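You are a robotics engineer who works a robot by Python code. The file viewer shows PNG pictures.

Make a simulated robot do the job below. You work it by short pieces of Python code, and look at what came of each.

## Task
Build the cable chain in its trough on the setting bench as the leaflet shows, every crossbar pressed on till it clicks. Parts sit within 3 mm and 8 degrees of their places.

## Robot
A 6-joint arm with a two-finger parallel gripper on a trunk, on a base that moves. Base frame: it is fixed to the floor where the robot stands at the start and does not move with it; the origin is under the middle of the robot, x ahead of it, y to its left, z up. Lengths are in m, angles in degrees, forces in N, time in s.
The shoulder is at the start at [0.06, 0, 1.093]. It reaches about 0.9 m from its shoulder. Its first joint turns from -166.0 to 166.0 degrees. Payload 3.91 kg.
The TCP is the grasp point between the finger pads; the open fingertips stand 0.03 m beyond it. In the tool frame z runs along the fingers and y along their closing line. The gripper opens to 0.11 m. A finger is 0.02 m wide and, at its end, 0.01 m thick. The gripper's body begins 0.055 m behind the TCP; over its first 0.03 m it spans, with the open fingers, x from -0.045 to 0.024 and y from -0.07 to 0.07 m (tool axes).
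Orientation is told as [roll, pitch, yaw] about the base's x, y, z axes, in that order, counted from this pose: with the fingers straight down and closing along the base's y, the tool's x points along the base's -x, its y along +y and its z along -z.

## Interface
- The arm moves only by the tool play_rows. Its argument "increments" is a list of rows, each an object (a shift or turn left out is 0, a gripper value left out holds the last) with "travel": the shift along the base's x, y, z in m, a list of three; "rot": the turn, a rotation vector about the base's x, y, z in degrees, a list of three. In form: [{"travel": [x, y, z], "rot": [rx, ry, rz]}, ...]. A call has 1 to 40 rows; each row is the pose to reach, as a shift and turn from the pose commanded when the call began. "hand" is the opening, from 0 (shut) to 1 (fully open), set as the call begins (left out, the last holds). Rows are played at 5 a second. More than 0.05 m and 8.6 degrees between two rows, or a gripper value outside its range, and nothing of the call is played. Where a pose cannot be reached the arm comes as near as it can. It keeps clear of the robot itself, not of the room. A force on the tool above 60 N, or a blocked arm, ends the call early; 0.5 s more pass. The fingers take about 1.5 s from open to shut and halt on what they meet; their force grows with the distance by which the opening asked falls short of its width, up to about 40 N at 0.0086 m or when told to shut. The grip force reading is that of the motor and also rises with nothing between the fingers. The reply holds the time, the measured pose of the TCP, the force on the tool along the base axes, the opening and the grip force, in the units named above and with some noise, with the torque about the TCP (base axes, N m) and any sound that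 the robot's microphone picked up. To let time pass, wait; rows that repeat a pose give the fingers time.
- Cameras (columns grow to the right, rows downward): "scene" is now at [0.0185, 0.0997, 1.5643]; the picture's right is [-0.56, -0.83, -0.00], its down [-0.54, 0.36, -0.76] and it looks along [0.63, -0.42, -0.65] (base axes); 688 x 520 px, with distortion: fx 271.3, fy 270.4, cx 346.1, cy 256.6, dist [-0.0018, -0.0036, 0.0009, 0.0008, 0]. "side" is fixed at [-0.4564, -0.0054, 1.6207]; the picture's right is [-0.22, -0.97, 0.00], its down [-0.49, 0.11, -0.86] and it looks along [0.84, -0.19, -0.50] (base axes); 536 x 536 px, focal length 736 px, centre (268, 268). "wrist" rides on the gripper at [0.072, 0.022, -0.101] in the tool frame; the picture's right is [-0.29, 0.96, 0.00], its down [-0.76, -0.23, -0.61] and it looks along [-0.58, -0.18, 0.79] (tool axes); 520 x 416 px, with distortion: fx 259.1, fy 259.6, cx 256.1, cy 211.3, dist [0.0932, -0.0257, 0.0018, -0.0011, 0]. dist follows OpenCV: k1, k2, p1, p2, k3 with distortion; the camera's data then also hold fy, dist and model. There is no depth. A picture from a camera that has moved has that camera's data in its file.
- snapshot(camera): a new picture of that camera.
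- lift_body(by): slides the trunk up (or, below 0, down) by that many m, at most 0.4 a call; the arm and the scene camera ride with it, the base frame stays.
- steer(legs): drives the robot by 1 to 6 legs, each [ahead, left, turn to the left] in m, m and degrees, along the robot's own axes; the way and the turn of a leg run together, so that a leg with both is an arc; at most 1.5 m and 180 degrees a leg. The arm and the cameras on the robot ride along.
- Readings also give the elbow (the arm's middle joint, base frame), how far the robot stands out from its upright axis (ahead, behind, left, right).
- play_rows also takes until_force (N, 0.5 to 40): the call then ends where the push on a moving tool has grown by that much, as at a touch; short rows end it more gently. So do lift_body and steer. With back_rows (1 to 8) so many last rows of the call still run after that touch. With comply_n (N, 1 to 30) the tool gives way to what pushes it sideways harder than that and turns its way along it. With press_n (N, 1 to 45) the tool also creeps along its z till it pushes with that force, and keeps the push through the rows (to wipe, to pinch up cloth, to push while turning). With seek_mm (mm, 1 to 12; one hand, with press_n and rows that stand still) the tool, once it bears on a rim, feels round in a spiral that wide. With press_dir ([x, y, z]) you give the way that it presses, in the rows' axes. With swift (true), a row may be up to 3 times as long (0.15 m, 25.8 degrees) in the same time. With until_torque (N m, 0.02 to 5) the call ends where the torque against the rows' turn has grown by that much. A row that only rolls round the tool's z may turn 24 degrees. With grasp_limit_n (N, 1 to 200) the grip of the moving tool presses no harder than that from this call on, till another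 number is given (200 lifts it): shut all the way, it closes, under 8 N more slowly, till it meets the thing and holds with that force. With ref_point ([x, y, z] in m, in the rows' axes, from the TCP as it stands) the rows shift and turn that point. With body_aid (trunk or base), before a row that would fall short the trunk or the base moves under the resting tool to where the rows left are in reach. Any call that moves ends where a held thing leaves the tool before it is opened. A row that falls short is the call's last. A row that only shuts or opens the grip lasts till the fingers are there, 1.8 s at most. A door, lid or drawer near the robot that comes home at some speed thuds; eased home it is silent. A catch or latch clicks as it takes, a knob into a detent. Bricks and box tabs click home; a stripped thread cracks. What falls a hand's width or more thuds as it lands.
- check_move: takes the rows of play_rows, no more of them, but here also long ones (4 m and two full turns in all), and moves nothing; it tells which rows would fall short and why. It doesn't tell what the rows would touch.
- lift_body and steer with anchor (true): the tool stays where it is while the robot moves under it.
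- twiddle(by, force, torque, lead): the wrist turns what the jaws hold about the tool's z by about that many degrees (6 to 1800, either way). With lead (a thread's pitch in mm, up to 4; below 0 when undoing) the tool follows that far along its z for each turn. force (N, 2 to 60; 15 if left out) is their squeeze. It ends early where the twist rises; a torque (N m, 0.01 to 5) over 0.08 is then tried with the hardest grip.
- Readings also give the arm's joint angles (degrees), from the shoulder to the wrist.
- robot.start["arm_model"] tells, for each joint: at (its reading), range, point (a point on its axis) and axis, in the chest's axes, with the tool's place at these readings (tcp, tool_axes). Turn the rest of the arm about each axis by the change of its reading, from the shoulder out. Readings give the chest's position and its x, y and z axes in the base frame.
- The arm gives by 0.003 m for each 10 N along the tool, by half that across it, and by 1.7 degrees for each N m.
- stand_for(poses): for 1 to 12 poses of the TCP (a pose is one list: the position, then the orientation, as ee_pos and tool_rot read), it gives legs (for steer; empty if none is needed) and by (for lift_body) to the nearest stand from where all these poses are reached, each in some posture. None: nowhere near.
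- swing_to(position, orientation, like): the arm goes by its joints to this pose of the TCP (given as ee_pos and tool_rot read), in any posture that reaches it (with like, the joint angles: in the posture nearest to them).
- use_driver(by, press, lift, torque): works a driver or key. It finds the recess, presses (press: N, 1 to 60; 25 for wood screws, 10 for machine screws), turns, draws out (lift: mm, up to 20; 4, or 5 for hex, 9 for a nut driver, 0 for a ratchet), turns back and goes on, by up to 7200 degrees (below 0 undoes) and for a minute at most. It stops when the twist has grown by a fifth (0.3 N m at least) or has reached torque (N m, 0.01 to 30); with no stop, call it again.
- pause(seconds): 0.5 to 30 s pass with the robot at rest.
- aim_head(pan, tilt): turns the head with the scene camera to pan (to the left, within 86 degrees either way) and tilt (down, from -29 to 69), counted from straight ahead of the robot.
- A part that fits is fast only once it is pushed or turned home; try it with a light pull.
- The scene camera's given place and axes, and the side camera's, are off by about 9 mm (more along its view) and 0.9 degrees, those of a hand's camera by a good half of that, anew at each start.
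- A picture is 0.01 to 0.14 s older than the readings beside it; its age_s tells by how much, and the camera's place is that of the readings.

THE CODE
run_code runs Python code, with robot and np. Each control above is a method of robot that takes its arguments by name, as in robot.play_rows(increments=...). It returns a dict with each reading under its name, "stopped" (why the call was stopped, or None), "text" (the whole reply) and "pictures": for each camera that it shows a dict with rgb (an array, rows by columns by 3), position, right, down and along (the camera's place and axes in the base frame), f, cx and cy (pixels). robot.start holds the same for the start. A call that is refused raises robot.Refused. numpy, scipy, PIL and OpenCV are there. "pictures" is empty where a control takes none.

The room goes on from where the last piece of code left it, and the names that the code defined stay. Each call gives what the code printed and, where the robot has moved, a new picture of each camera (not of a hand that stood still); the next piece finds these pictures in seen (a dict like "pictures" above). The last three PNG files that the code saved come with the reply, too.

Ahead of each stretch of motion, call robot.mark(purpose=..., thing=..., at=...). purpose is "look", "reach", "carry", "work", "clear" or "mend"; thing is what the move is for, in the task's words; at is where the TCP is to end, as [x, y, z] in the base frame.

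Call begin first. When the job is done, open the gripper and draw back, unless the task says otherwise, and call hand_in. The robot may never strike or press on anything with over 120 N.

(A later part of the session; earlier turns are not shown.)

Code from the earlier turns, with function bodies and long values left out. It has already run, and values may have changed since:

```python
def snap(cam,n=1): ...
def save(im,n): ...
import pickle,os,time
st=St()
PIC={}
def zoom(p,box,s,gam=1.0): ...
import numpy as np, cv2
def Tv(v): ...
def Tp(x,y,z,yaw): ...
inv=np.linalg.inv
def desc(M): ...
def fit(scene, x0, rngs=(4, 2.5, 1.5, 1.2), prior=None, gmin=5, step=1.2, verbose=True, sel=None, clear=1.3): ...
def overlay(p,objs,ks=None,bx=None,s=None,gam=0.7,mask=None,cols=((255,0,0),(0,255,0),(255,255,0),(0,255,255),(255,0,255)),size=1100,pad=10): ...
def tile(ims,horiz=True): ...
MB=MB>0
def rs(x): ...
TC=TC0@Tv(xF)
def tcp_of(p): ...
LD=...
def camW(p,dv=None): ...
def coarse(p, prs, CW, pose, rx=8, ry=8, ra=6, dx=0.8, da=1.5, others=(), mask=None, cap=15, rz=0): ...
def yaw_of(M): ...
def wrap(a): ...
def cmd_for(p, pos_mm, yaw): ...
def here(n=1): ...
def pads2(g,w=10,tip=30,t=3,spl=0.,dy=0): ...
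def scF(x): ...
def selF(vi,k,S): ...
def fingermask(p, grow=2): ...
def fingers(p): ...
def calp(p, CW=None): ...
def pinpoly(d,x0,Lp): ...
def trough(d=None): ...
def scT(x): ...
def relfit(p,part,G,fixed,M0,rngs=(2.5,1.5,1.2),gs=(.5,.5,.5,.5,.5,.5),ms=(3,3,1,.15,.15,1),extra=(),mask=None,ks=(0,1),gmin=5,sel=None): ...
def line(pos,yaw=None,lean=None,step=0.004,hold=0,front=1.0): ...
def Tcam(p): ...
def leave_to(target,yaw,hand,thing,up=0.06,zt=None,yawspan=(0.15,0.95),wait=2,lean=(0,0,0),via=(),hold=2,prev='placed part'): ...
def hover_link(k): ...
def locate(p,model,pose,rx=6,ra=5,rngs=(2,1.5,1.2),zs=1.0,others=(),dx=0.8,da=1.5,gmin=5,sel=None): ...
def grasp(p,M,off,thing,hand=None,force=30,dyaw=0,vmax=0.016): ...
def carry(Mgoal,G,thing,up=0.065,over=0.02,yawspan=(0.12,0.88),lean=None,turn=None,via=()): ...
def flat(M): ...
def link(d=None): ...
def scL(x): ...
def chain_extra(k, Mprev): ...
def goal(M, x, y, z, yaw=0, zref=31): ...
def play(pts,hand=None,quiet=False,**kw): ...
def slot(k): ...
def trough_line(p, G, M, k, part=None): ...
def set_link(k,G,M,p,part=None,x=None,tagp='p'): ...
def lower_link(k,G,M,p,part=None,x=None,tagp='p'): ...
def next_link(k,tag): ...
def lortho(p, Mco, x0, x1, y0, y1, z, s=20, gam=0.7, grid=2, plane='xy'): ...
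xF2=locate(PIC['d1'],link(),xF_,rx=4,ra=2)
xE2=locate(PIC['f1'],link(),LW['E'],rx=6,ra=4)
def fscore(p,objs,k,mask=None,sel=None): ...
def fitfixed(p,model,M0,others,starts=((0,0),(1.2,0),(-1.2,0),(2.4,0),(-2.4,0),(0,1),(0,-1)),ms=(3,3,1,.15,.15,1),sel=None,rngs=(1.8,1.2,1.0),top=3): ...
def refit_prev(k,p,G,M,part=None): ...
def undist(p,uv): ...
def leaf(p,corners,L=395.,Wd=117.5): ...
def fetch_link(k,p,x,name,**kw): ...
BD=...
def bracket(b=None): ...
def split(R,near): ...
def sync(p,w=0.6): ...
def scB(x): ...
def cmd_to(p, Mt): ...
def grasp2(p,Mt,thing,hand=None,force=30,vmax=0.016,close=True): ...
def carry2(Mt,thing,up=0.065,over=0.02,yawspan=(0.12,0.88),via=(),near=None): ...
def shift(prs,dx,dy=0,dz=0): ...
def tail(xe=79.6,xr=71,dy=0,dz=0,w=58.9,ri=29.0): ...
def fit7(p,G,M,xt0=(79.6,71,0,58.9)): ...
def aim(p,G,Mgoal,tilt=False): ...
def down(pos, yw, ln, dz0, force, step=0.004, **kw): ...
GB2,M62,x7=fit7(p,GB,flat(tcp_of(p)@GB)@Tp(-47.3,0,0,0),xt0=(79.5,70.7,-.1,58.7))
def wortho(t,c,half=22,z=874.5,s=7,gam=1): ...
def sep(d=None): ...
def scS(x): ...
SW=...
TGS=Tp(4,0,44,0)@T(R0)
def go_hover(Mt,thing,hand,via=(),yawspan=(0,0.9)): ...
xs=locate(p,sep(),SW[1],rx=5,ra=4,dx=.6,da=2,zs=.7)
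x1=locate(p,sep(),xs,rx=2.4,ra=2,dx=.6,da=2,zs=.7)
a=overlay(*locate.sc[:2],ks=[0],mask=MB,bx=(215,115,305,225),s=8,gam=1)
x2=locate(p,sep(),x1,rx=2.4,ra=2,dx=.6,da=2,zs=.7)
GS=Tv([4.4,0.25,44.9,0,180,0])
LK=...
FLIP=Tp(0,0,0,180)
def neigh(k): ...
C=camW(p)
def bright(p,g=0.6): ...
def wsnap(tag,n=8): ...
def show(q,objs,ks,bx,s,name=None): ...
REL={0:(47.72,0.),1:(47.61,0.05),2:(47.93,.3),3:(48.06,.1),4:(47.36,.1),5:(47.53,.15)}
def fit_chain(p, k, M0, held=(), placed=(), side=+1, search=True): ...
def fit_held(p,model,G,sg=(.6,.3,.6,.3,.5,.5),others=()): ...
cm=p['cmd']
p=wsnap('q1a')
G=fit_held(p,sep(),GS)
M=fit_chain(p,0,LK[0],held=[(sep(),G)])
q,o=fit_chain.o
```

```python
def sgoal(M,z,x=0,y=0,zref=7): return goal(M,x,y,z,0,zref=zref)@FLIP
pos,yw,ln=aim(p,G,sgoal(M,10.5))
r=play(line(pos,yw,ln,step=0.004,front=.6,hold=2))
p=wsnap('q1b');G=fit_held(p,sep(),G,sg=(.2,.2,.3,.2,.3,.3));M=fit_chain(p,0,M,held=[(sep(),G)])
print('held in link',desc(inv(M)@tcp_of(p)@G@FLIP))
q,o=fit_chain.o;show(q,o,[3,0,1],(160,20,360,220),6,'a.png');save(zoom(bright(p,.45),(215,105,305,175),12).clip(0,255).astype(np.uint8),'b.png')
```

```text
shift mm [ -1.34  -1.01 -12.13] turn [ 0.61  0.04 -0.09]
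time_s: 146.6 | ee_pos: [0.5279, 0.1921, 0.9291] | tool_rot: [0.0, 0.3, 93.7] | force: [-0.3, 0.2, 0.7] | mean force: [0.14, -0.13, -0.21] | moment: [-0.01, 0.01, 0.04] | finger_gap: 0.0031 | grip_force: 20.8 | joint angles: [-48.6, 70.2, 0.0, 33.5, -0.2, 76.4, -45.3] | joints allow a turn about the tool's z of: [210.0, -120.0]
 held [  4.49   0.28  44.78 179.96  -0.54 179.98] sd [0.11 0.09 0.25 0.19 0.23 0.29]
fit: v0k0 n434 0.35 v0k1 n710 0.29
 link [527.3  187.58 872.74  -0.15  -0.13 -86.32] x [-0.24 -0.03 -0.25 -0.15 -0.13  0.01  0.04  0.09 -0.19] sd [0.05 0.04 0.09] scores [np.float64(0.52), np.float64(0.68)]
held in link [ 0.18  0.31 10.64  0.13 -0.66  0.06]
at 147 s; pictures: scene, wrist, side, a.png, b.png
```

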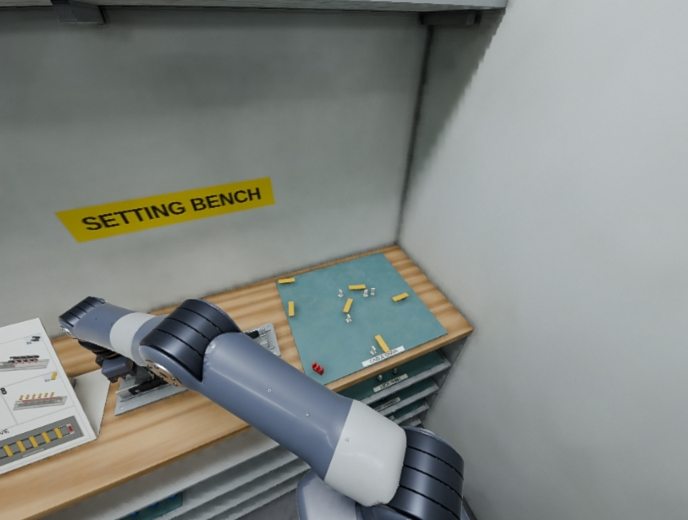

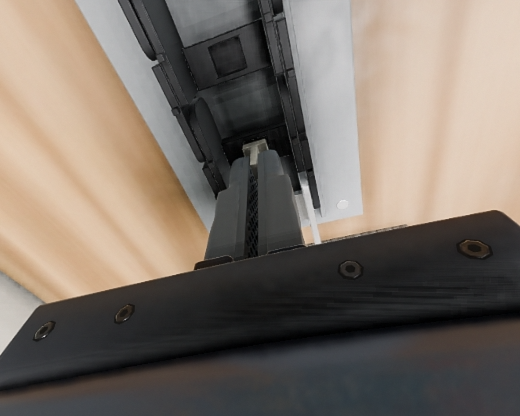

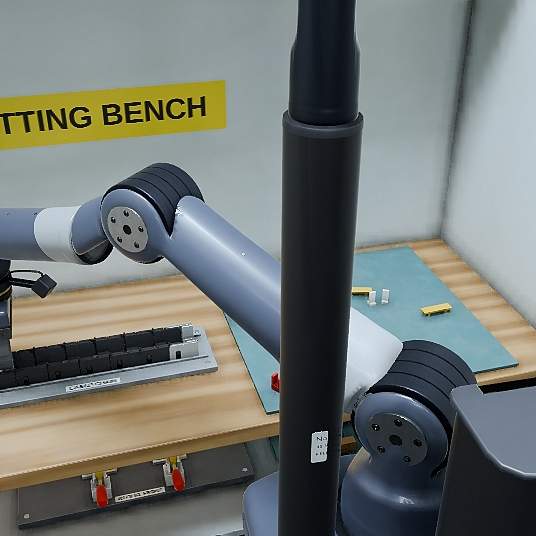

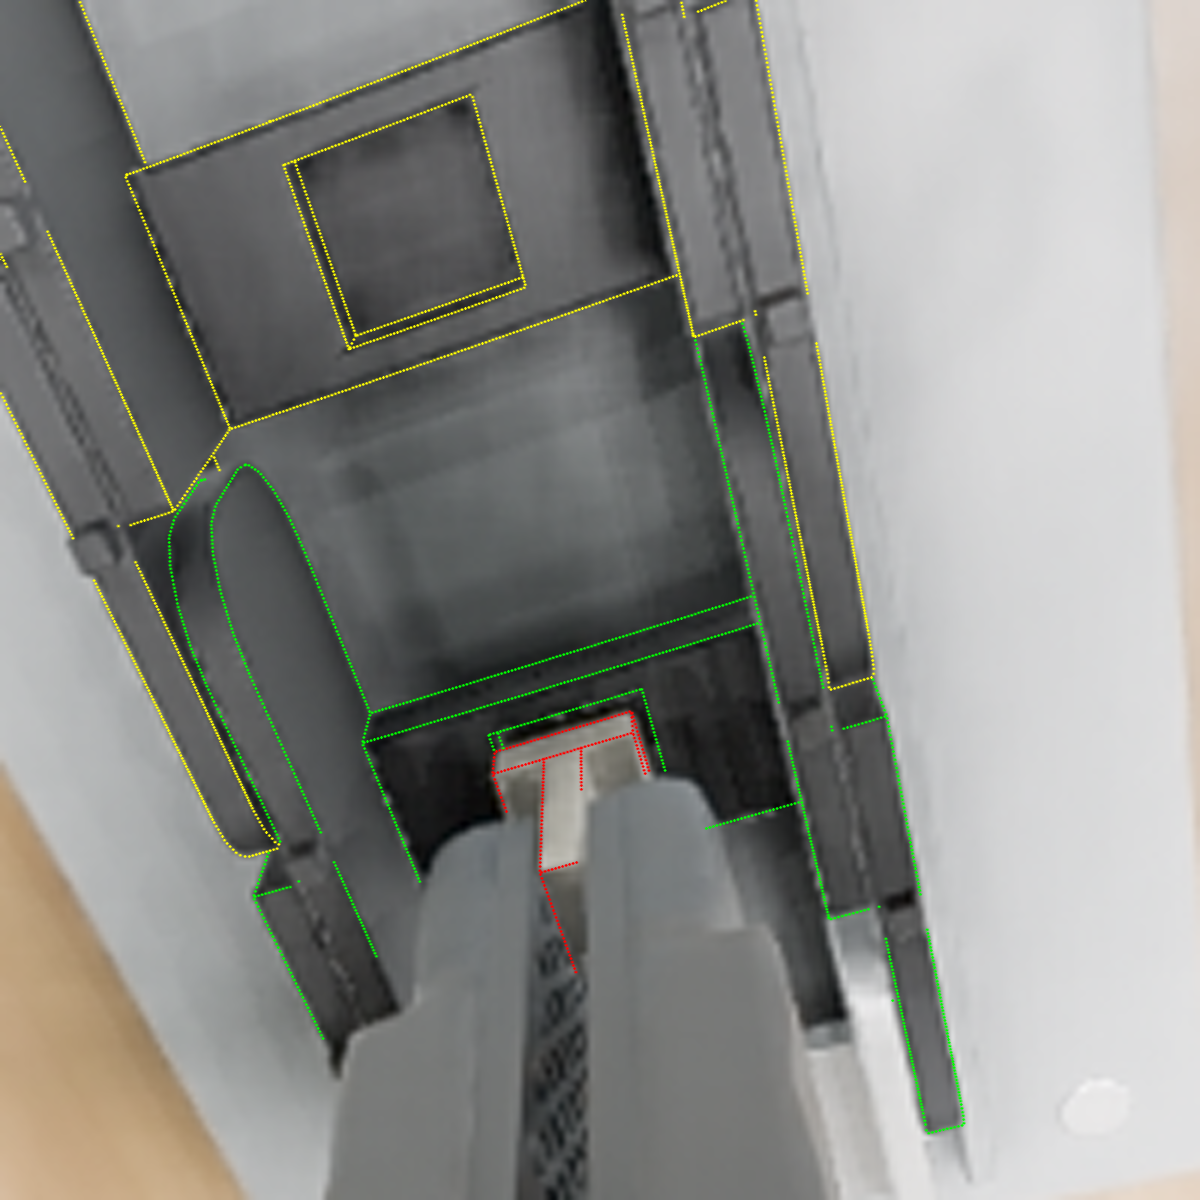

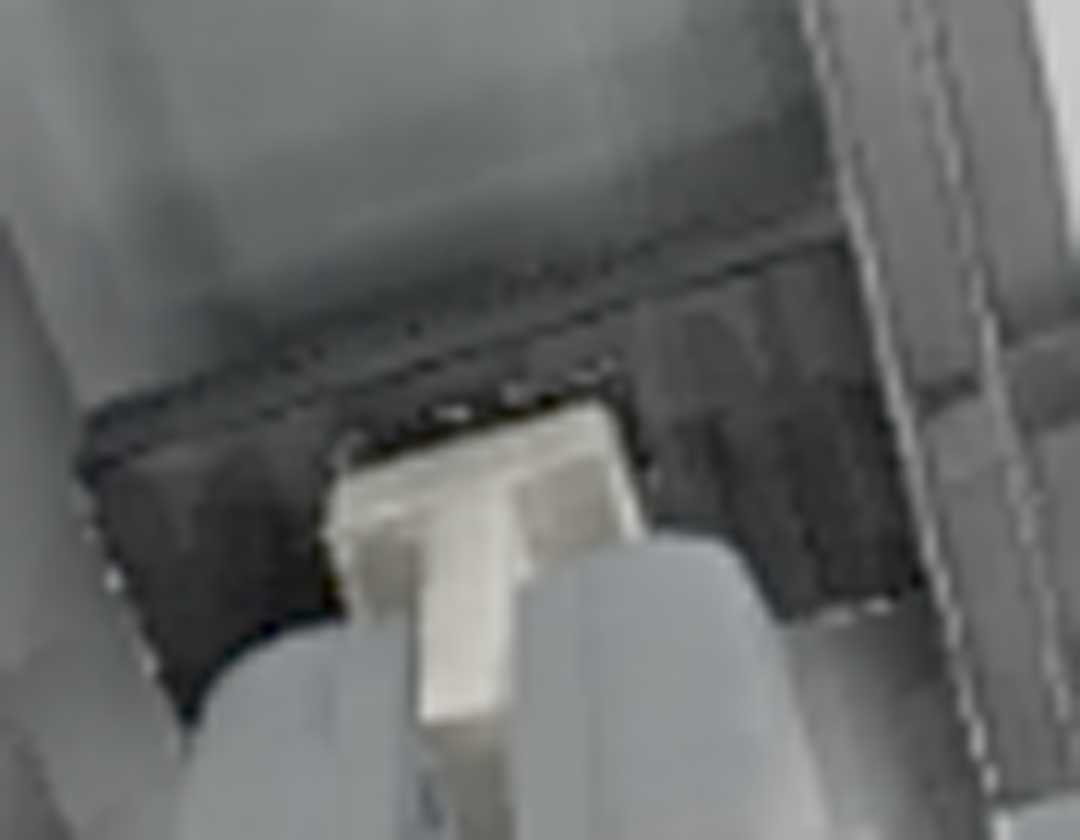

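```python
pos,yw,ln=aim(p,G,sgoal(M,-1.5,x=0.05,y=0.1))
r=down(pos,yw,ln,1.5,4,step=0.002)
p=wsnap('q1c');G2=fit_held(p,sep(),G,sg=(.2,.2,.5,.2,.3,.3));M2=fit_chain(p,0,M,held=[(sep(),G)])
print('held in link',desc(inv(M2)@tcp_of(p)@G2@FLIP))
q,o=fit_chain.o;show(q,o,[3,0,1],(160,20,360,220),5,'a.png');save(zoom(bright(p,.45),(215,105,305,175),12).clip(0,255).astype(np.uint8),'b.png')
```

```text
shift mm [ -0.22   0.11 -12.14] turn [ 0.79  0.03 -0.06]
time_s: 148.5 | ee_pos: [0.5281, 0.1929, 0.9224] | tool_rot: [0.2, 0.3, 93.2] | force: [-0.3, 0.2, 0.7] | moment: [0.01, -0.02, 0.01] | finger_gap: 0.0031 | grip_force: 20.5 | joint angles: [-48.6, 70.8, 0.0, 33.4, -0.1, 75.9, -44.7] | joints allow a turn about the tool's z of: [210.0, -120.0] | stopped in row 7: the force on the tool changed by as much as was asked; the commanded pose now lies on the row's line, as far along as the tool got
ENDED: stopped in row 7: the force on the tool  | short of aim by [0.4 0.7 5.4]
 went down 6.7
 held [  4.19   0.31  44.1  179.92  -0.5  179.95] sd [0.14 0.11 0.35 0.19 0.29 0.29]
fit: v0k0 n469 0.32 v0k1 n804 0.37
 link [527.81 187.64 873.42  -0.22  -0.12 -86.32] x [-0.08 -0.29  0.68 -0.22 -0.12  0.    0.16  0.14 -0.11] sd [0.05 0.04 0.08] scores [np.float64(0.58), np.float64(0.7)]
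held in link [-0.44  0.27  4.67  0.12 -0.67 -0.37]
at 149 s; pictures: scene, wrist, side, a.png, b.png
```

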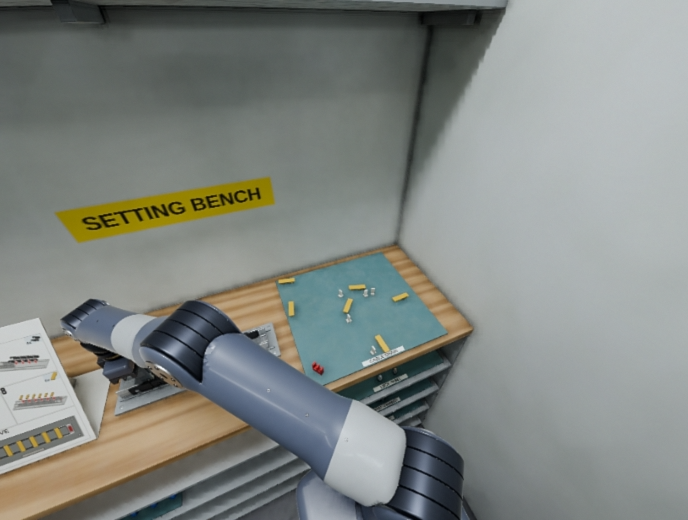

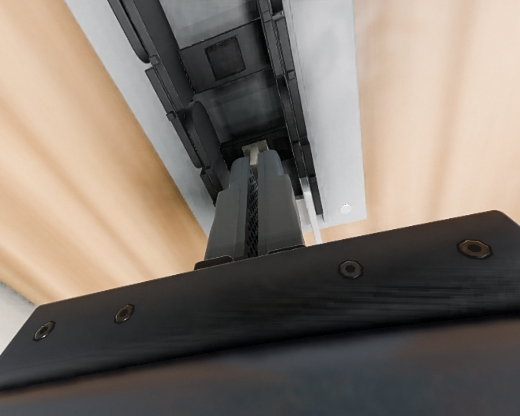

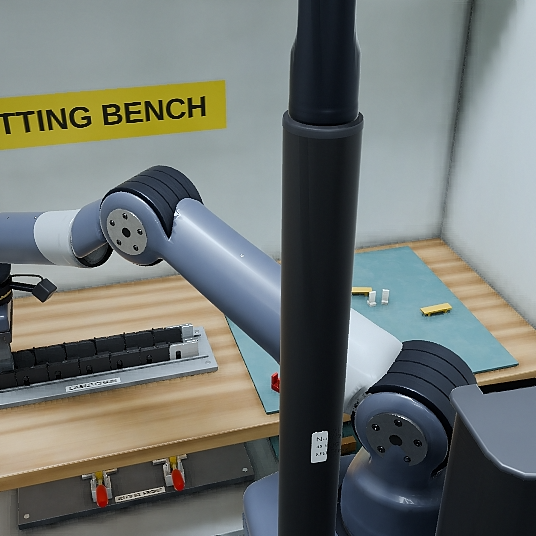

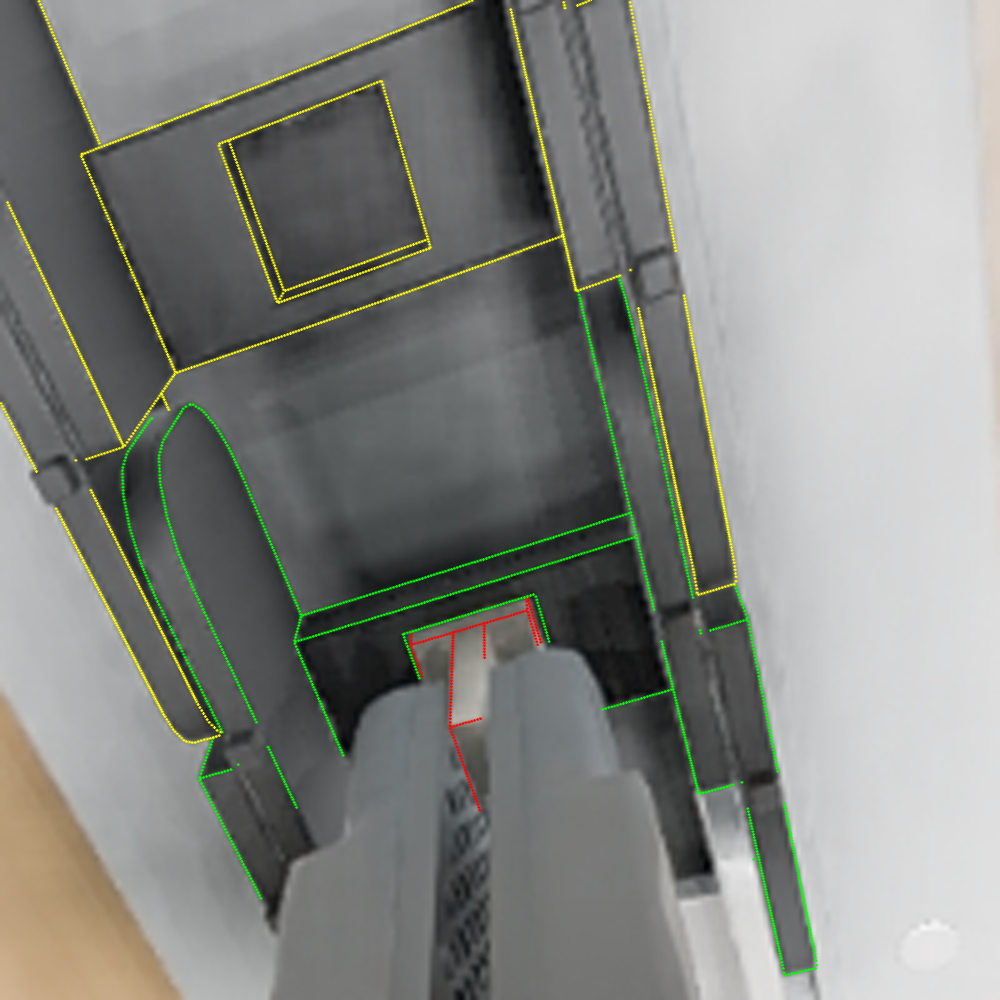

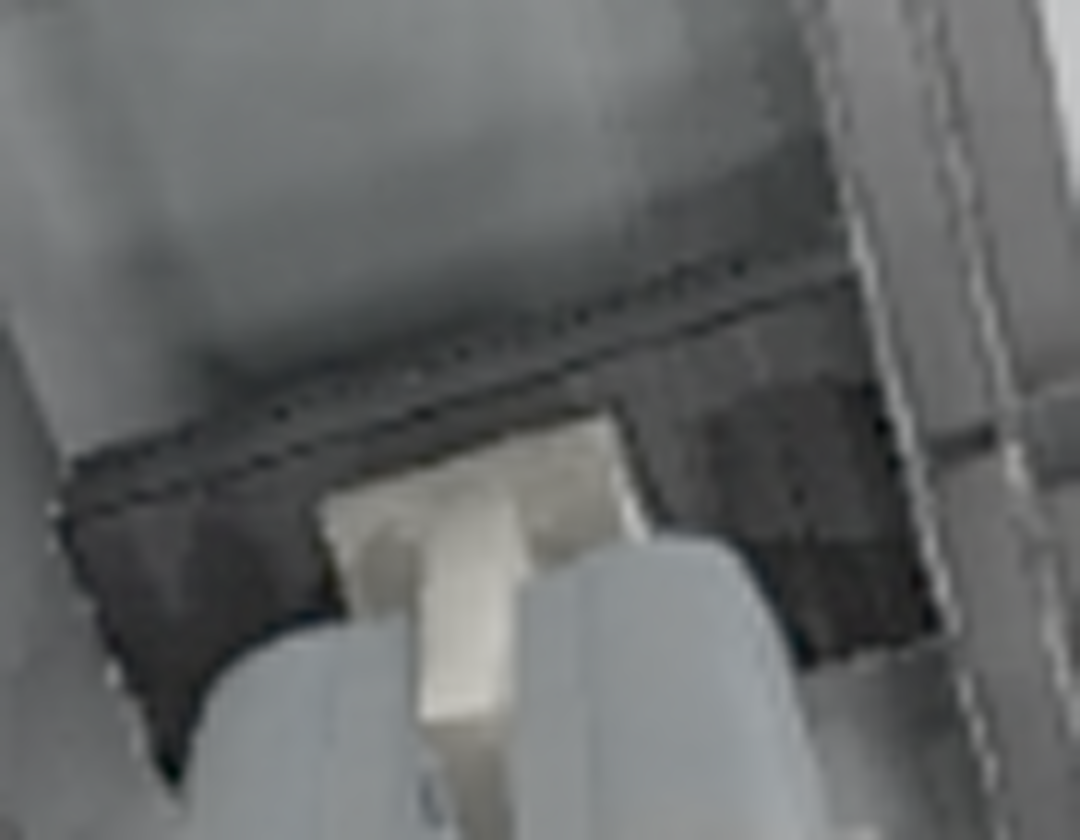

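```python
robot.mark(purpose="work",thing="first separator",at=st.p.round(4).tolist())
z0=st.last['ee_pos'][2]
r=play(line(st.p-[0,0,0.008],step=0.0015),until_force=12);print(r['text'])
p=wsnap('q1d');G2=fit_held(p,sep(),G,sg=(.2,.2,.5,.2,.3,.3));M2=fit_chain(p,0,M2,held=[(sep(),G)],search=False)
print('held in link',desc(inv(M2)@tcp_of(p)@G@FLIP))
save(tile([zoom(bright(PIC[t],.45),(225,115,295,175),10).clip(0,255).astype(np.uint8) for t in('q1c','q1d')]),'b.png')
save(tile([lortho(PIC['f1'],camW(PIC['f1'])@Tp(*xE2),-12,12,-3,12,6.5,s=30,plane='yz',grid=1,gam=.6),lortho(PIC['d1'],camW(PIC['d1'])@Tp(*xF2),-12,12,-3,12,-6.5,s=30,plane='yz',grid=1,gam=.6),lortho(PIC['p7c'],camW(PIC['p7c'])@M62,-12,12,-3,12,-6.5,s=30,plane='yz',grid=1,gam=.6)],False),'a.png')
```

```text
time_s: 150.3 | ee_pos: [0.5278, 0.1927, 0.9222] | tool_rot: [0.1, 0.3, 93.2] | force: [-0.4, 0.0, 1.3] | moment: [0.01, 0.03, -0.02] | finger_gap: 0.0031 | grip_force: 20.8 | joint angles: [-48.6, 70.8, 0.0, 33.6, -0.2, 75.8, -44.7] | joints allow a turn about the tool's z of: [210.0, -120.0] | stopped in row 6: the force on the tool changed by as much as was asked; the commanded pose now lies on the row's line, as far along as the tool got
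ENDED: stopped in row 6: the force on the tool  | short of aim by [-0.3 -0.2  7.8]
time_s: 150.3
ee_pos: [0.5278, 0.1927, 0.9222]
tool_rot: [0.1, 0.3, 93.2]
force: [-0.4, 0.0, 1.3]
moment: [0.01, 0.03, -0.02]
finger_gap: 0.0031
grip_force: 20.8
joint angles: [-48.6, 70.8, 0.0, 33.6, -0.2, 75.8, -44.7]
elbow: [0.316, -0.0468, 1.2424]
joints allow a turn about the tool's z of: [210.0, -120.0]
trunk travel left (down, up): [-0.533, 0.057]
robot x, y, heading: [0.0317, -0.2978, -0.1]
stands out: [0.549, 0.296, 0.545, 0.296]
chest position: [0.0352, -0.295, 1.0922]
chest axes: [[1.0, -0.0013, -0.0008], [0.0013, 1.0, -0.0017], [0.0008, 0.0017, 1.0]]
head pan, tilt: [-19.9, 40.1]
stopped in row 6: the force on the tool changed by as much as was asked; the commanded pose now lies on the row's line, as far along as the tool got
 held [  4.14   0.27  43.87 179.94  -0.57 179.96] sd [0.14 0.1  0.35 0.19 0.3  0.29]
fit: v0k0 n493 0.36 v0k1 n808 0.38
 link [527.9  187.55 873.33  -0.22  -0.13 -86.36] x [ 0.09  0.08 -0.09 -0.22 -0.13 -0.04  0.12  0.11 -0.11] sd [0.05 0.04 0.08] scores [np.float64(0.57), np.float64(0.69)]
held in link [-0.05 -0.05  3.88  0.14 -0.71 -0.35]
at 150 s; pictures: scene, wrist, side, b.png, a.png
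```

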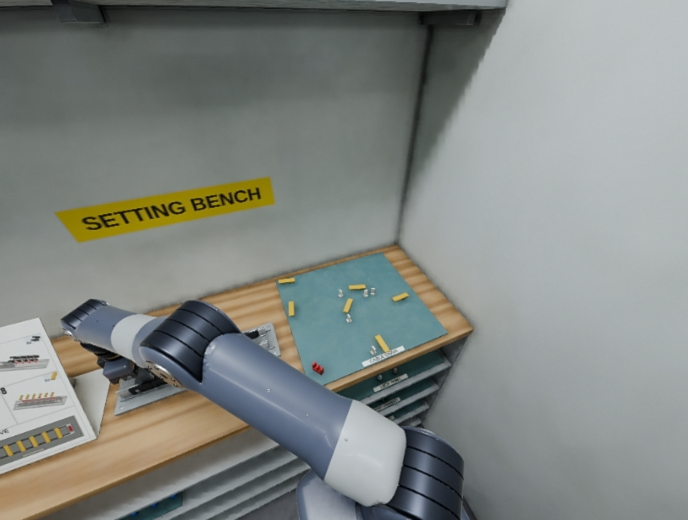

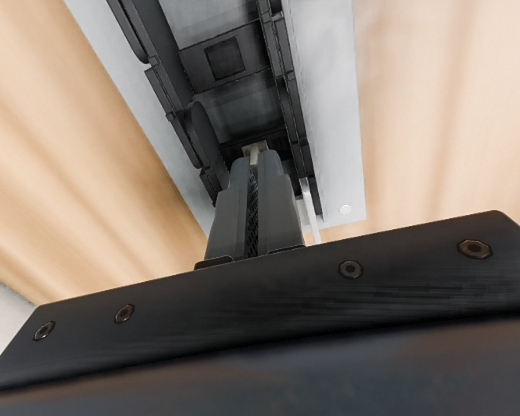

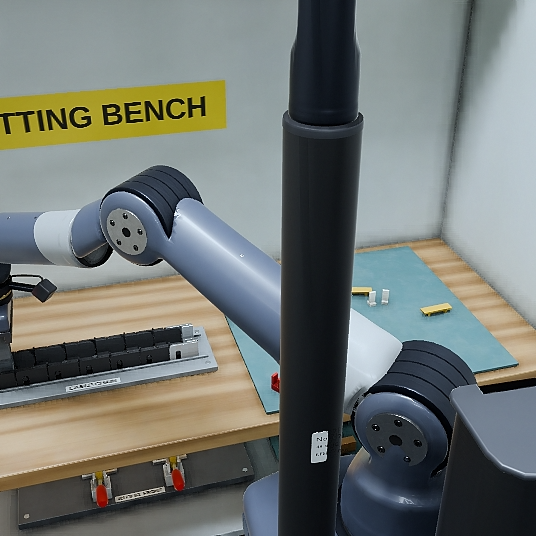

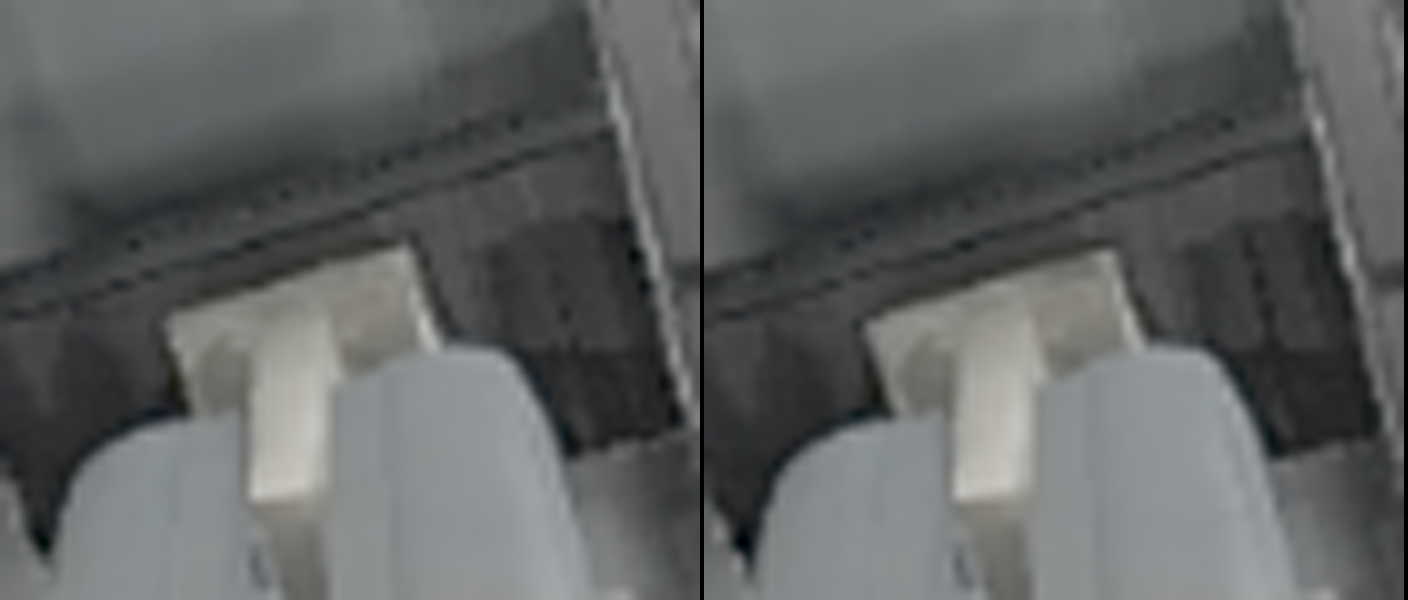

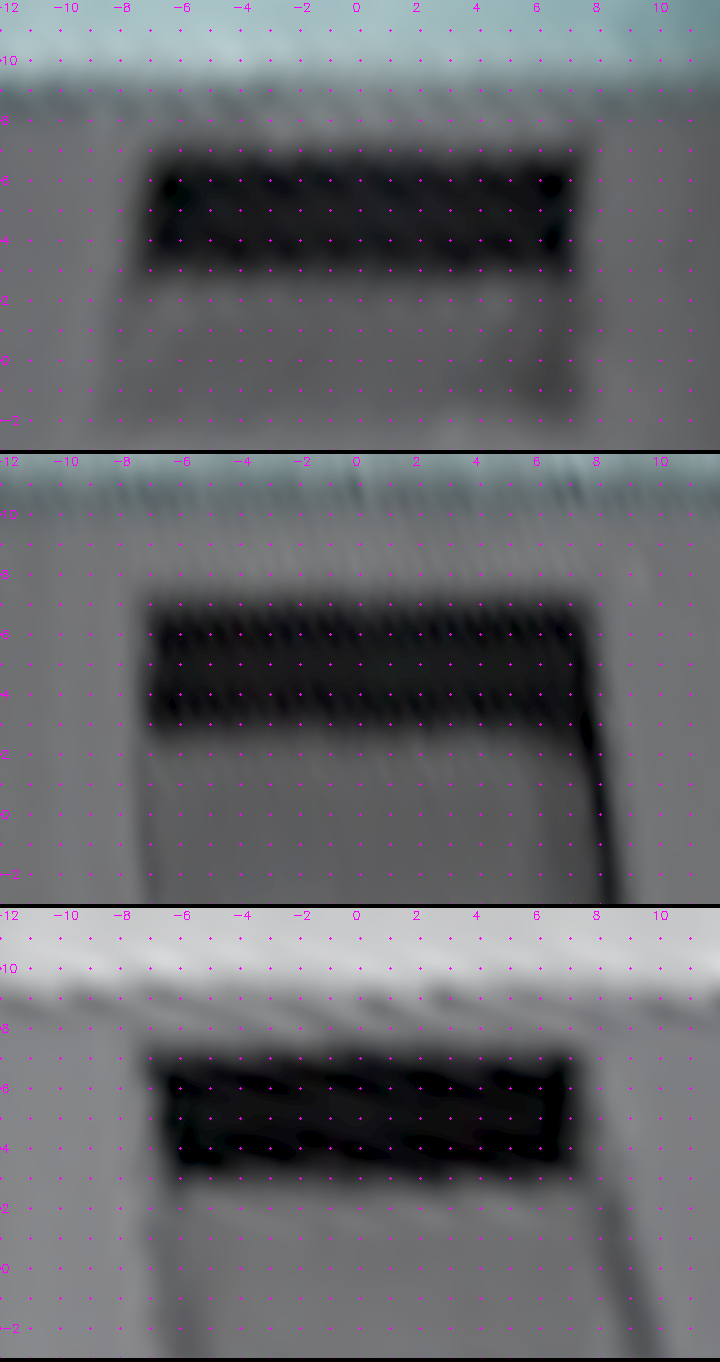

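```python
LD['pd']=4.5;LD['py']=7.5;BD['pd']=4.5
def next_sep(i,tag,name):
    Mt=Tp(*SW[i])@Tp(0,0,35,0)@TGS
    r=leave_to(Mt[:3,3]/1000,st.yaw+wrap(SW[i][3]-st.yaw),0.11,name,up=0.05)
    p=wsnap(tag);sync(p);x=locate(p,sep(),SW[i],rx=5,ra=4,dx=.6,da=2,zs=.5)
    save(overlay(*locate.sc[:2],ks=[0],mask=MB,pad=40,gam=1,size=700),'a.png');x[3]=.5*(x[3]+SW[i][3]);return x
xs=next_sep(2,'s2a',"second separator")
save(zoom(snap('side',4),(0,310,230,410),6,.6),'b.png')
```

```text
time_s: 156.0 | ee_pos: [0.5383, -0.3543, 0.9464] | tool_rot: [-0.1, 0.3, 11.1] | force: [-0.1, 0.2, 0.2] | mean force: [0.16, 0.23, 0.09] | moment: [0.03, 0.01, 0.0] | finger_gap: 0.012 | grip_force: 0.1 | joint angles: [7.3, 39.6, 0.0, 90.4, -0.2, 50.3, -18.4] | joints allow a turn about the tool's z of: [190.0, -150.0]
 sync [ 0.5  1.5 -2. ]
fit: v0k0 n119 0.25
 located [ 533.33 -355.79  869.66   10.7 ] sd [0.19 0.07 0.47 0.72] off guess [ 0.1  0.5 -0.  -0.3] score 12.9
at 156 s; pictures: scene, wrist, side, a.png, b.png
```

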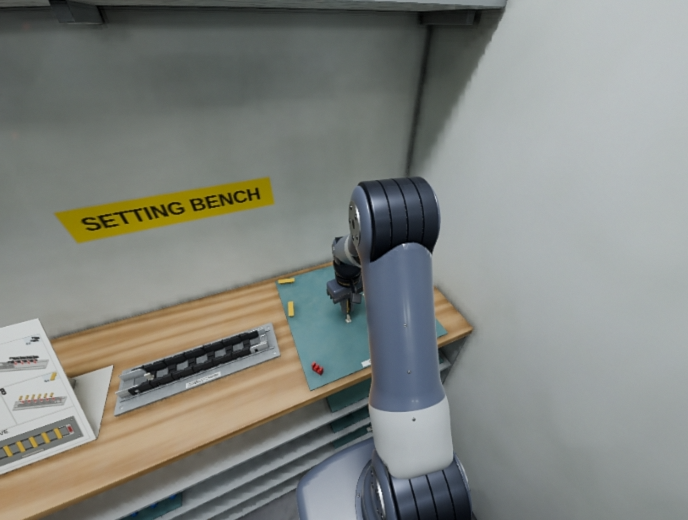

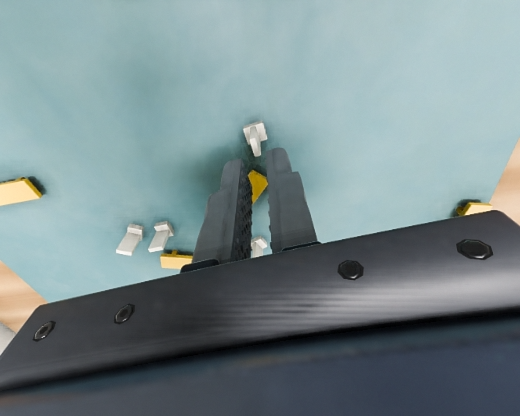

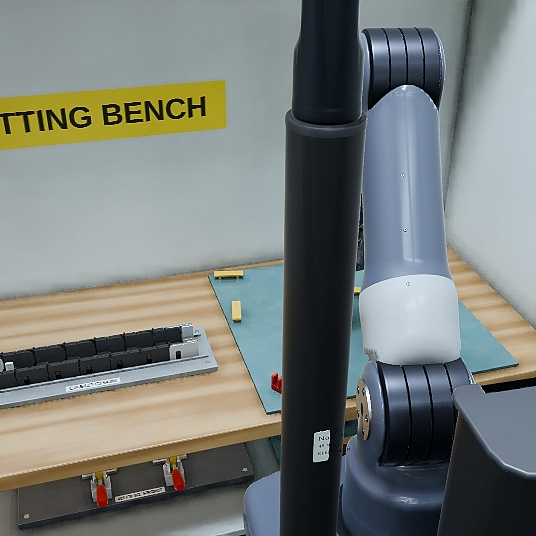

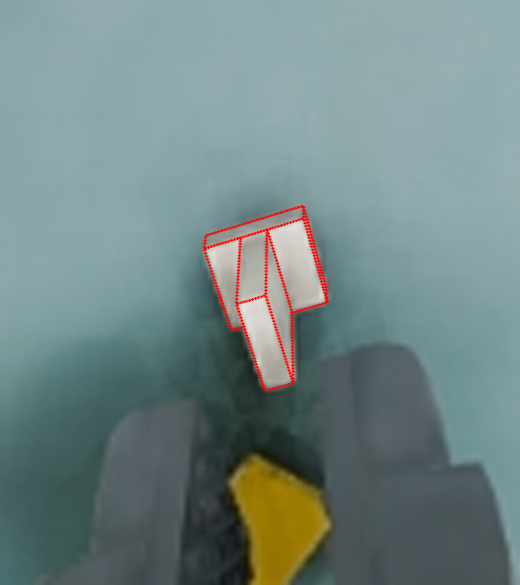

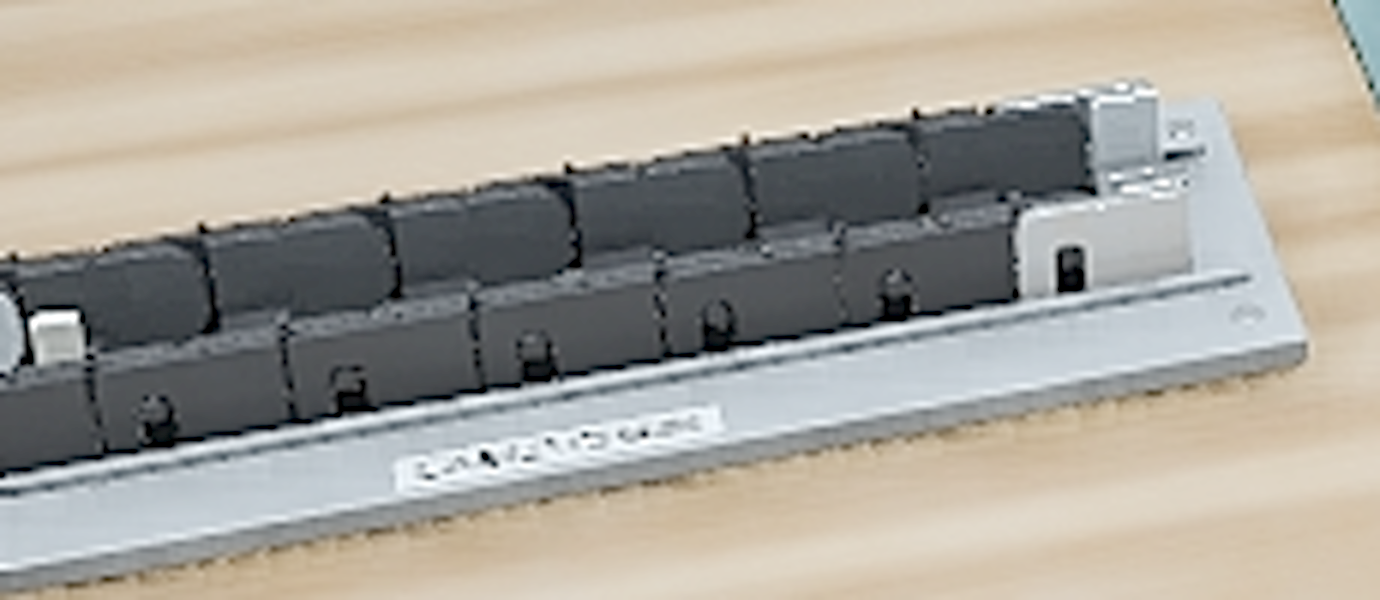

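```python
for k in range(6): LK[k]=Tp(-.5,-.8,0,0)@LK[k]
SEPZ=Tp(0,0,2.9,0)
def measure_sep(k,tag,G,M,tight=False):
    p=wsnap(tag);G=fit_held(p,sep(),G,sg=(.2,.2,.15,.2,.3,.3) if tight else (1,.3,.2,.2,.4,.3))
    M=fit_chain(p,k,M,held=[(sep(),G)]);e=desc(inv(goal(M,0,0,0,zref=7))@tcp_of(p)@G@FLIP);print('held in link',e)
    q,o=fit_chain.o;show(q,o,[3,0,1],(160,20,360,220),5,'a.png');return p,G,M,e
def fetch_sep(k,p,x,name):
    r=grasp2(p,Tp(*x)@TGS,name,force=20,vmax=0.012)
    assert 0.002<r['finger_gap']<0.0045
    pg=wsnap('s%dc'%(k+1),3);gz=0.5*(44+tcp_of(pg)[2,3]-x[2])+0.5;print(' gz',round(gz,2))
    G=Tv([4.3,0.27,gz,0,180,0]);G=fit_held(pg,sep(),G,sg=(1.5,.3,.1,.2,.3,.3))
    r=carry2(LK[k]@Tp(0,0,20,0)@FLIP@inv(G),name,up=0.05,over=0.027)
    p,G,M,e=measure_sep(k,'q%da'%(k+1),G,LK[k]);sync(p);return p,G,M,e
p,G,M,e=fetch_sep(1,PIC['s2a'],xs,"second separator")
```

```text
time_s: 157.2 | ee_pos: [0.5364, -0.3567, 0.9147] | tool_rot: [0.0, 0.5, 10.6] | force: [0.1, 0.0, 0.6] | moment: [0.0, 0.01, -0.01] | finger_gap: 0.012 | grip_force: 0.1 | joint angles: [7.5, 43.4, 0.0, 91.2, -0.2, 45.8, -18.0] | joints allow a turn about the tool's z of: [190.0, -150.0]
time_s: 158.7 | ee_pos: [0.5364, -0.3567, 0.915] | tool_rot: [-0.3, 0.1, 10.6] | force: [-0.2, -0.5, -0.1] | mean force: [-0.09, -0.05, -0.2] | moment: [0.02, 0.02, 0.02] | finger_gap: 0.003 | grip_force: 21.0 | joint angles: [7.4, 43.2, 0.0, 91.5, -0.5, 45.3, -17.8] | joints allow a turn about the tool's z of: [190.0, -150.0]
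 gz 45.0
 held [   4.94    0.31   45.    179.98   -0.03 -179.99] sd [0.09 0.11 0.1  0.19 0.29 0.29]
time_s: 163.4 | ee_pos: [0.5312, 0.1445, 0.9376] | tool_rot: [0.0, 0.2, 93.2] | force: [0.0, -0.3, 0.2] | mean force: [0.03, 0.08, -0.19] | moment: [0.02, -0.02, 0.0] | finger_gap: 0.003 | grip_force: 20.7 | joint angles: [-45.3, 63.2, 0.0, 46.0, -0.1, 70.8, -47.9] | joints allow a turn about the tool's z of: [220.0, -120.0]
 held [   5.07    0.49   45.02  179.96   -0.04 -179.97] sd [0.12 0.12 0.2  0.19 0.39 0.29]
fit: v0k0 n425 0.37 v0k1 n660 0.32
 link [530.85 139.89 873.42  -0.08  -0.19 -86.43] x [-0.18  0.16 -0.68 -0.08 -0.19  0.07  0.28 -0.07 -0.09] sd [0.06 0.04 0.1 ] scores [np.float64(0.56), np.float64(0.66)]
held in link [ 0.74  0.18 19.41 -0.03 -0.19 -0.41]
 sync [ 0.6 -0.2 -0.3]
at 163 s; pictures: scene, wrist, side, a.png
```

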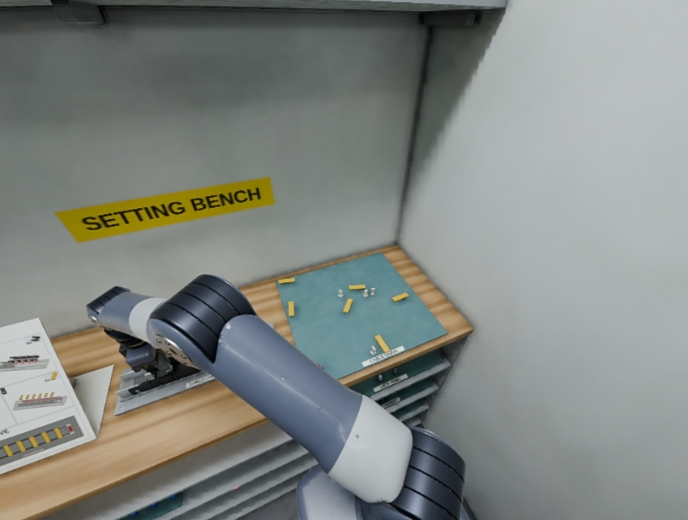

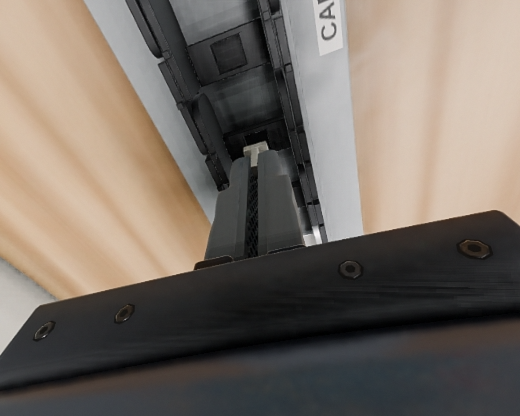

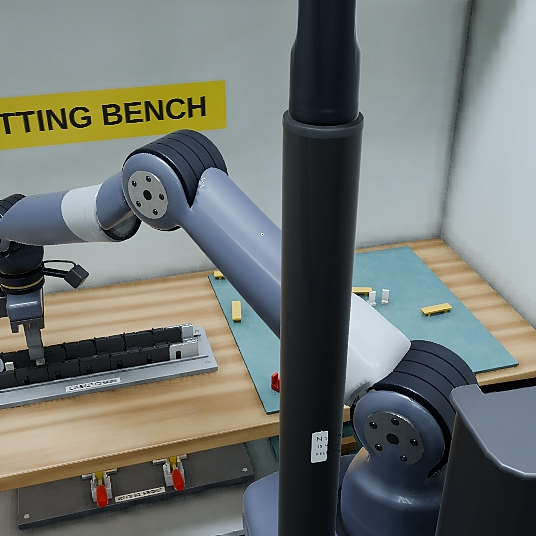

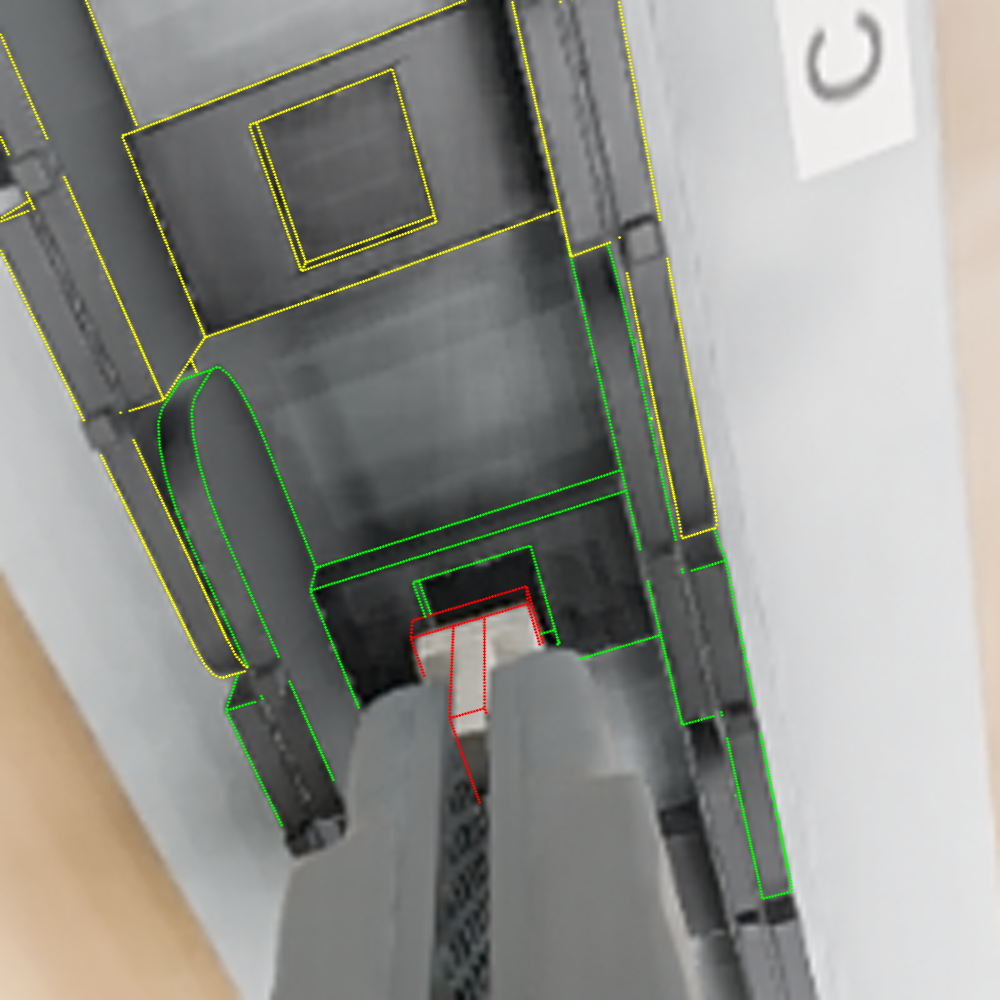

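```python
def fit_held(p,model,G,sg=(.6,.3,.6,.3,.5,.5),others=(),starts=(0,)):
    res=[]
    for s in starts:
        G0=G@Tp(*(s if np.ndim(s) else (s,0)),0,0)
        x,sd=fit(lambda x:[(p,[(model,inv(TC)@G0@Tv(x)),fingers(p)]+list(others),[0],MB)],np.zeros(6),rngs=(1.6,1.2,1.0),step=.8,prior=lambda x:x/np.array(sg)*.6,verbose=False)
        G1=G0@Tv(x);res.append((fscore(p,[(model,inv(TC)@G1),fingers(p)]+list(others),0),G1))
    res.sort(key=lambda a:-a[0]);G=res[0][1];print(' held',desc(G),'scores',[(round(float(a),2),round(float(b[0,3]),1)) for a,b in res]);return G
def measure_sep(k,tag,G,M,tight=False,p=None):
    p=wsnap(tag) if p is None else p
    G=fit_held(p,sep(),G,sg=(.2,.2,.15,.2,.3,.3) if tight else (1,.3,.15,.2,.4,.3),starts=(0,) if tight else (-2.4,-1.6,-.8,0,.8,1.6,2.4))
    M=fit_chain(p,k,M,held=[(sep(),G)]);e=desc(inv(goal(M,0,0,0,zref=7))@tcp_of(p)@G@FLIP);print('held in link',e)
    q,o=fit_chain.o;show(q,o,[3,0,1],(180,30,340,200),6,'a.png');return p,G,M,e
p,G,M,e=measure_sep(1,'q2a',Tv([4.3,0.27,45.0,0,180,0]),M,p=PIC['q2a'])
```

```text
held [  3.08   0.24  44.99 179.99  -0.06 179.98] scores [(0.61, 3.1), (0.61, 3.1), (0.6, 3.1), (0.39, 5.1), (0.38, 5.1), (0.33, 5.1), (0.19, 7.1)]
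fit: v0k0 n423 0.37 v0k1 n659 0.33
 link [530.85 139.88 873.42  -0.08  -0.16 -86.42] x [-0.39  0.02  0.   -0.08 -0.16  0.01  0.28 -0.07 -0.08] sd [0.06 0.04 0.1 ] scores [np.float64(0.56), np.float64(0.66)]
held in link [-1.25  0.44 19.43 -0.06 -0.21 -0.37]
at 163 s; pictures: a.png
```

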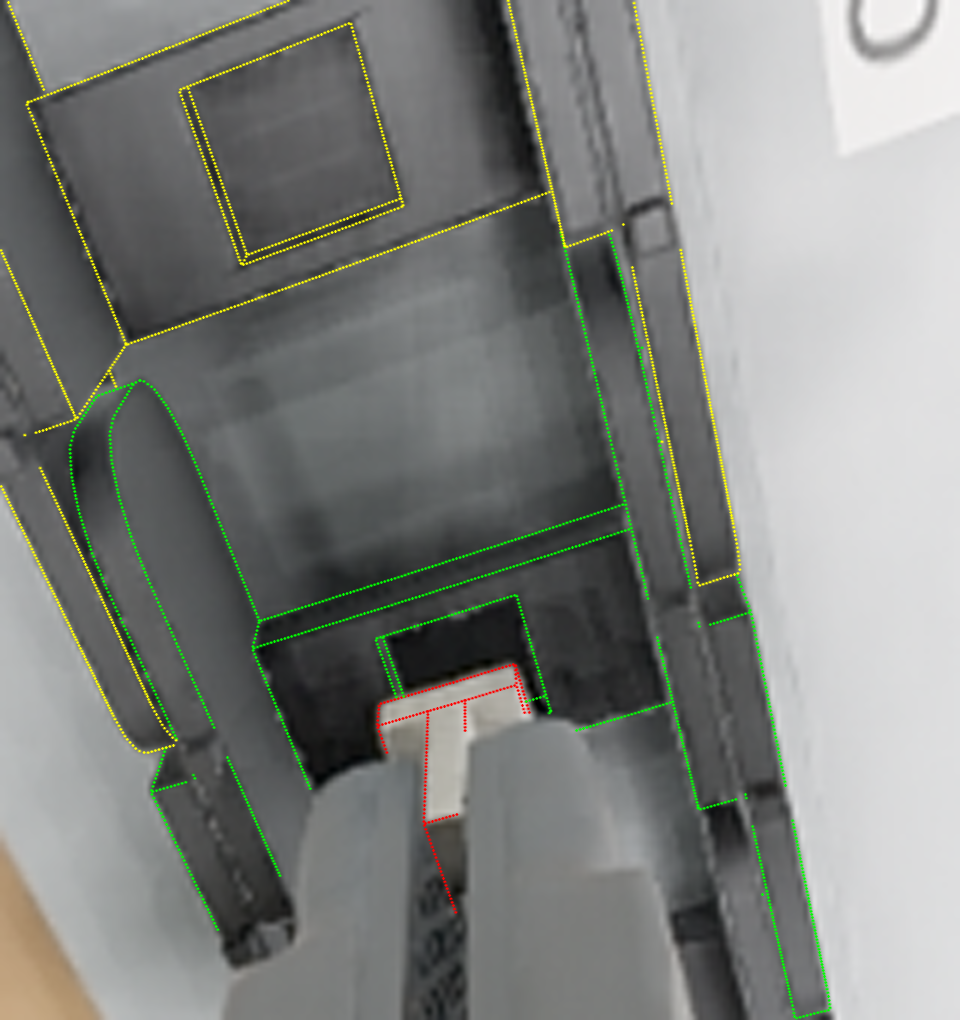

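```python
def set_sep(k,p,G,M):
    pos,yw,ln=aim(p,G,sgoal(M,10.5))
    play(line(pos,yw,ln,step=0.004,front=.6,hold=1),quiet=True)
    p,G,M,e=measure_sep(k,'q%db'%(k+1),G,M,tight=True)
    if abs(e[0])>1.0 or abs(e[1])>1.0: print('too far off');return p,G,M,e
    pos,yw,ln=aim(p,G,sgoal(M,-2.5,x=0.15*e[0],y=0.15*e[1]))
    r=down(pos,yw,ln,1.2,6,step=0.002)
    p=wsnap('q%dc'%(k+1));M=fit_chain(p,k,M,held=[(sep(),G)]);e=desc(inv(goal(M,0,0,0,zref=7))@tcp_of(p)@G@FLIP);print('SEATED at',e)
    q,o=fit_chain.o;save(tile([show(q,o,[3,0,1],(200,80,320,200),6),zoom(bright(p,.45),(215,105,305,175),9).clip(0,255).astype(np.uint8)]),'a.png');return p,G,M,e
p,G,M,e=set_sep(1,p,G,M)
```

```text
shift mm [-0.38 -1.28 -8.93] turn [ 0.21 -0.05  0.37]
 held [  3.05   0.26  44.99 179.96  -0.03 179.97] scores [(0.62, 3.1)]
fit: v0k0 n433 0.31 v0k1 n703 0.36
 link [530.47 139.05 873.16  -0.05  -0.12 -86.38] x [-0.36  0.04 -0.26 -0.05 -0.12  0.04  0.27 -0.04 -0.06] sd [0.06 0.04 0.09] scores [np.float64(0.59), np.float64(0.64)]
held in link [-0.38  0.15 11.69 -0.03 -0.36  0.11]
shift mm [ -0.1   -0.33 -14.19] turn [ 0.36 -0.01 -0.11]
time_s: 166.4 | ee_pos: [0.5314, 0.1418, 0.9212] | tool_rot: [0.0, 0.4, 93.7] | force: [-0.3, -0.5, 0.3] | moment: [0.0, 0.02, 0.01] | finger_gap: 0.003 | grip_force: 20.9 | joint angles: [-45.3, 64.4, 0.0, 46.6, -0.1, 69.1, -48.4] | joints allow a turn about the tool's z of: [220.0, -120.0] | stopped in row 8: the force on the tool changed by as much as was asked; the commanded pose now lies on the row's line, as far along as the tool got
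ENDED: stopped in row 8: the force on the tool  | short of aim by [ 0.5 -0.9  5.6]
 went down 8.6
fit: v0k0 n425 0.28 v0k1 n750 0.37
 link [530.79 139.31 872.89   0.    -0.12 -86.44] x [-0.27 -0.07 -0.27  0.   -0.12 -0.06  0.34 -0.01 -0.  ] sd [0.05 0.04 0.08] scores [np.float64(0.63), np.float64(0.61)]
SEATED at [ 0.21  0.32  3.42  0.01 -0.37  0.17]
at 166 s; pictures: scene, wrist, side, a.png
```

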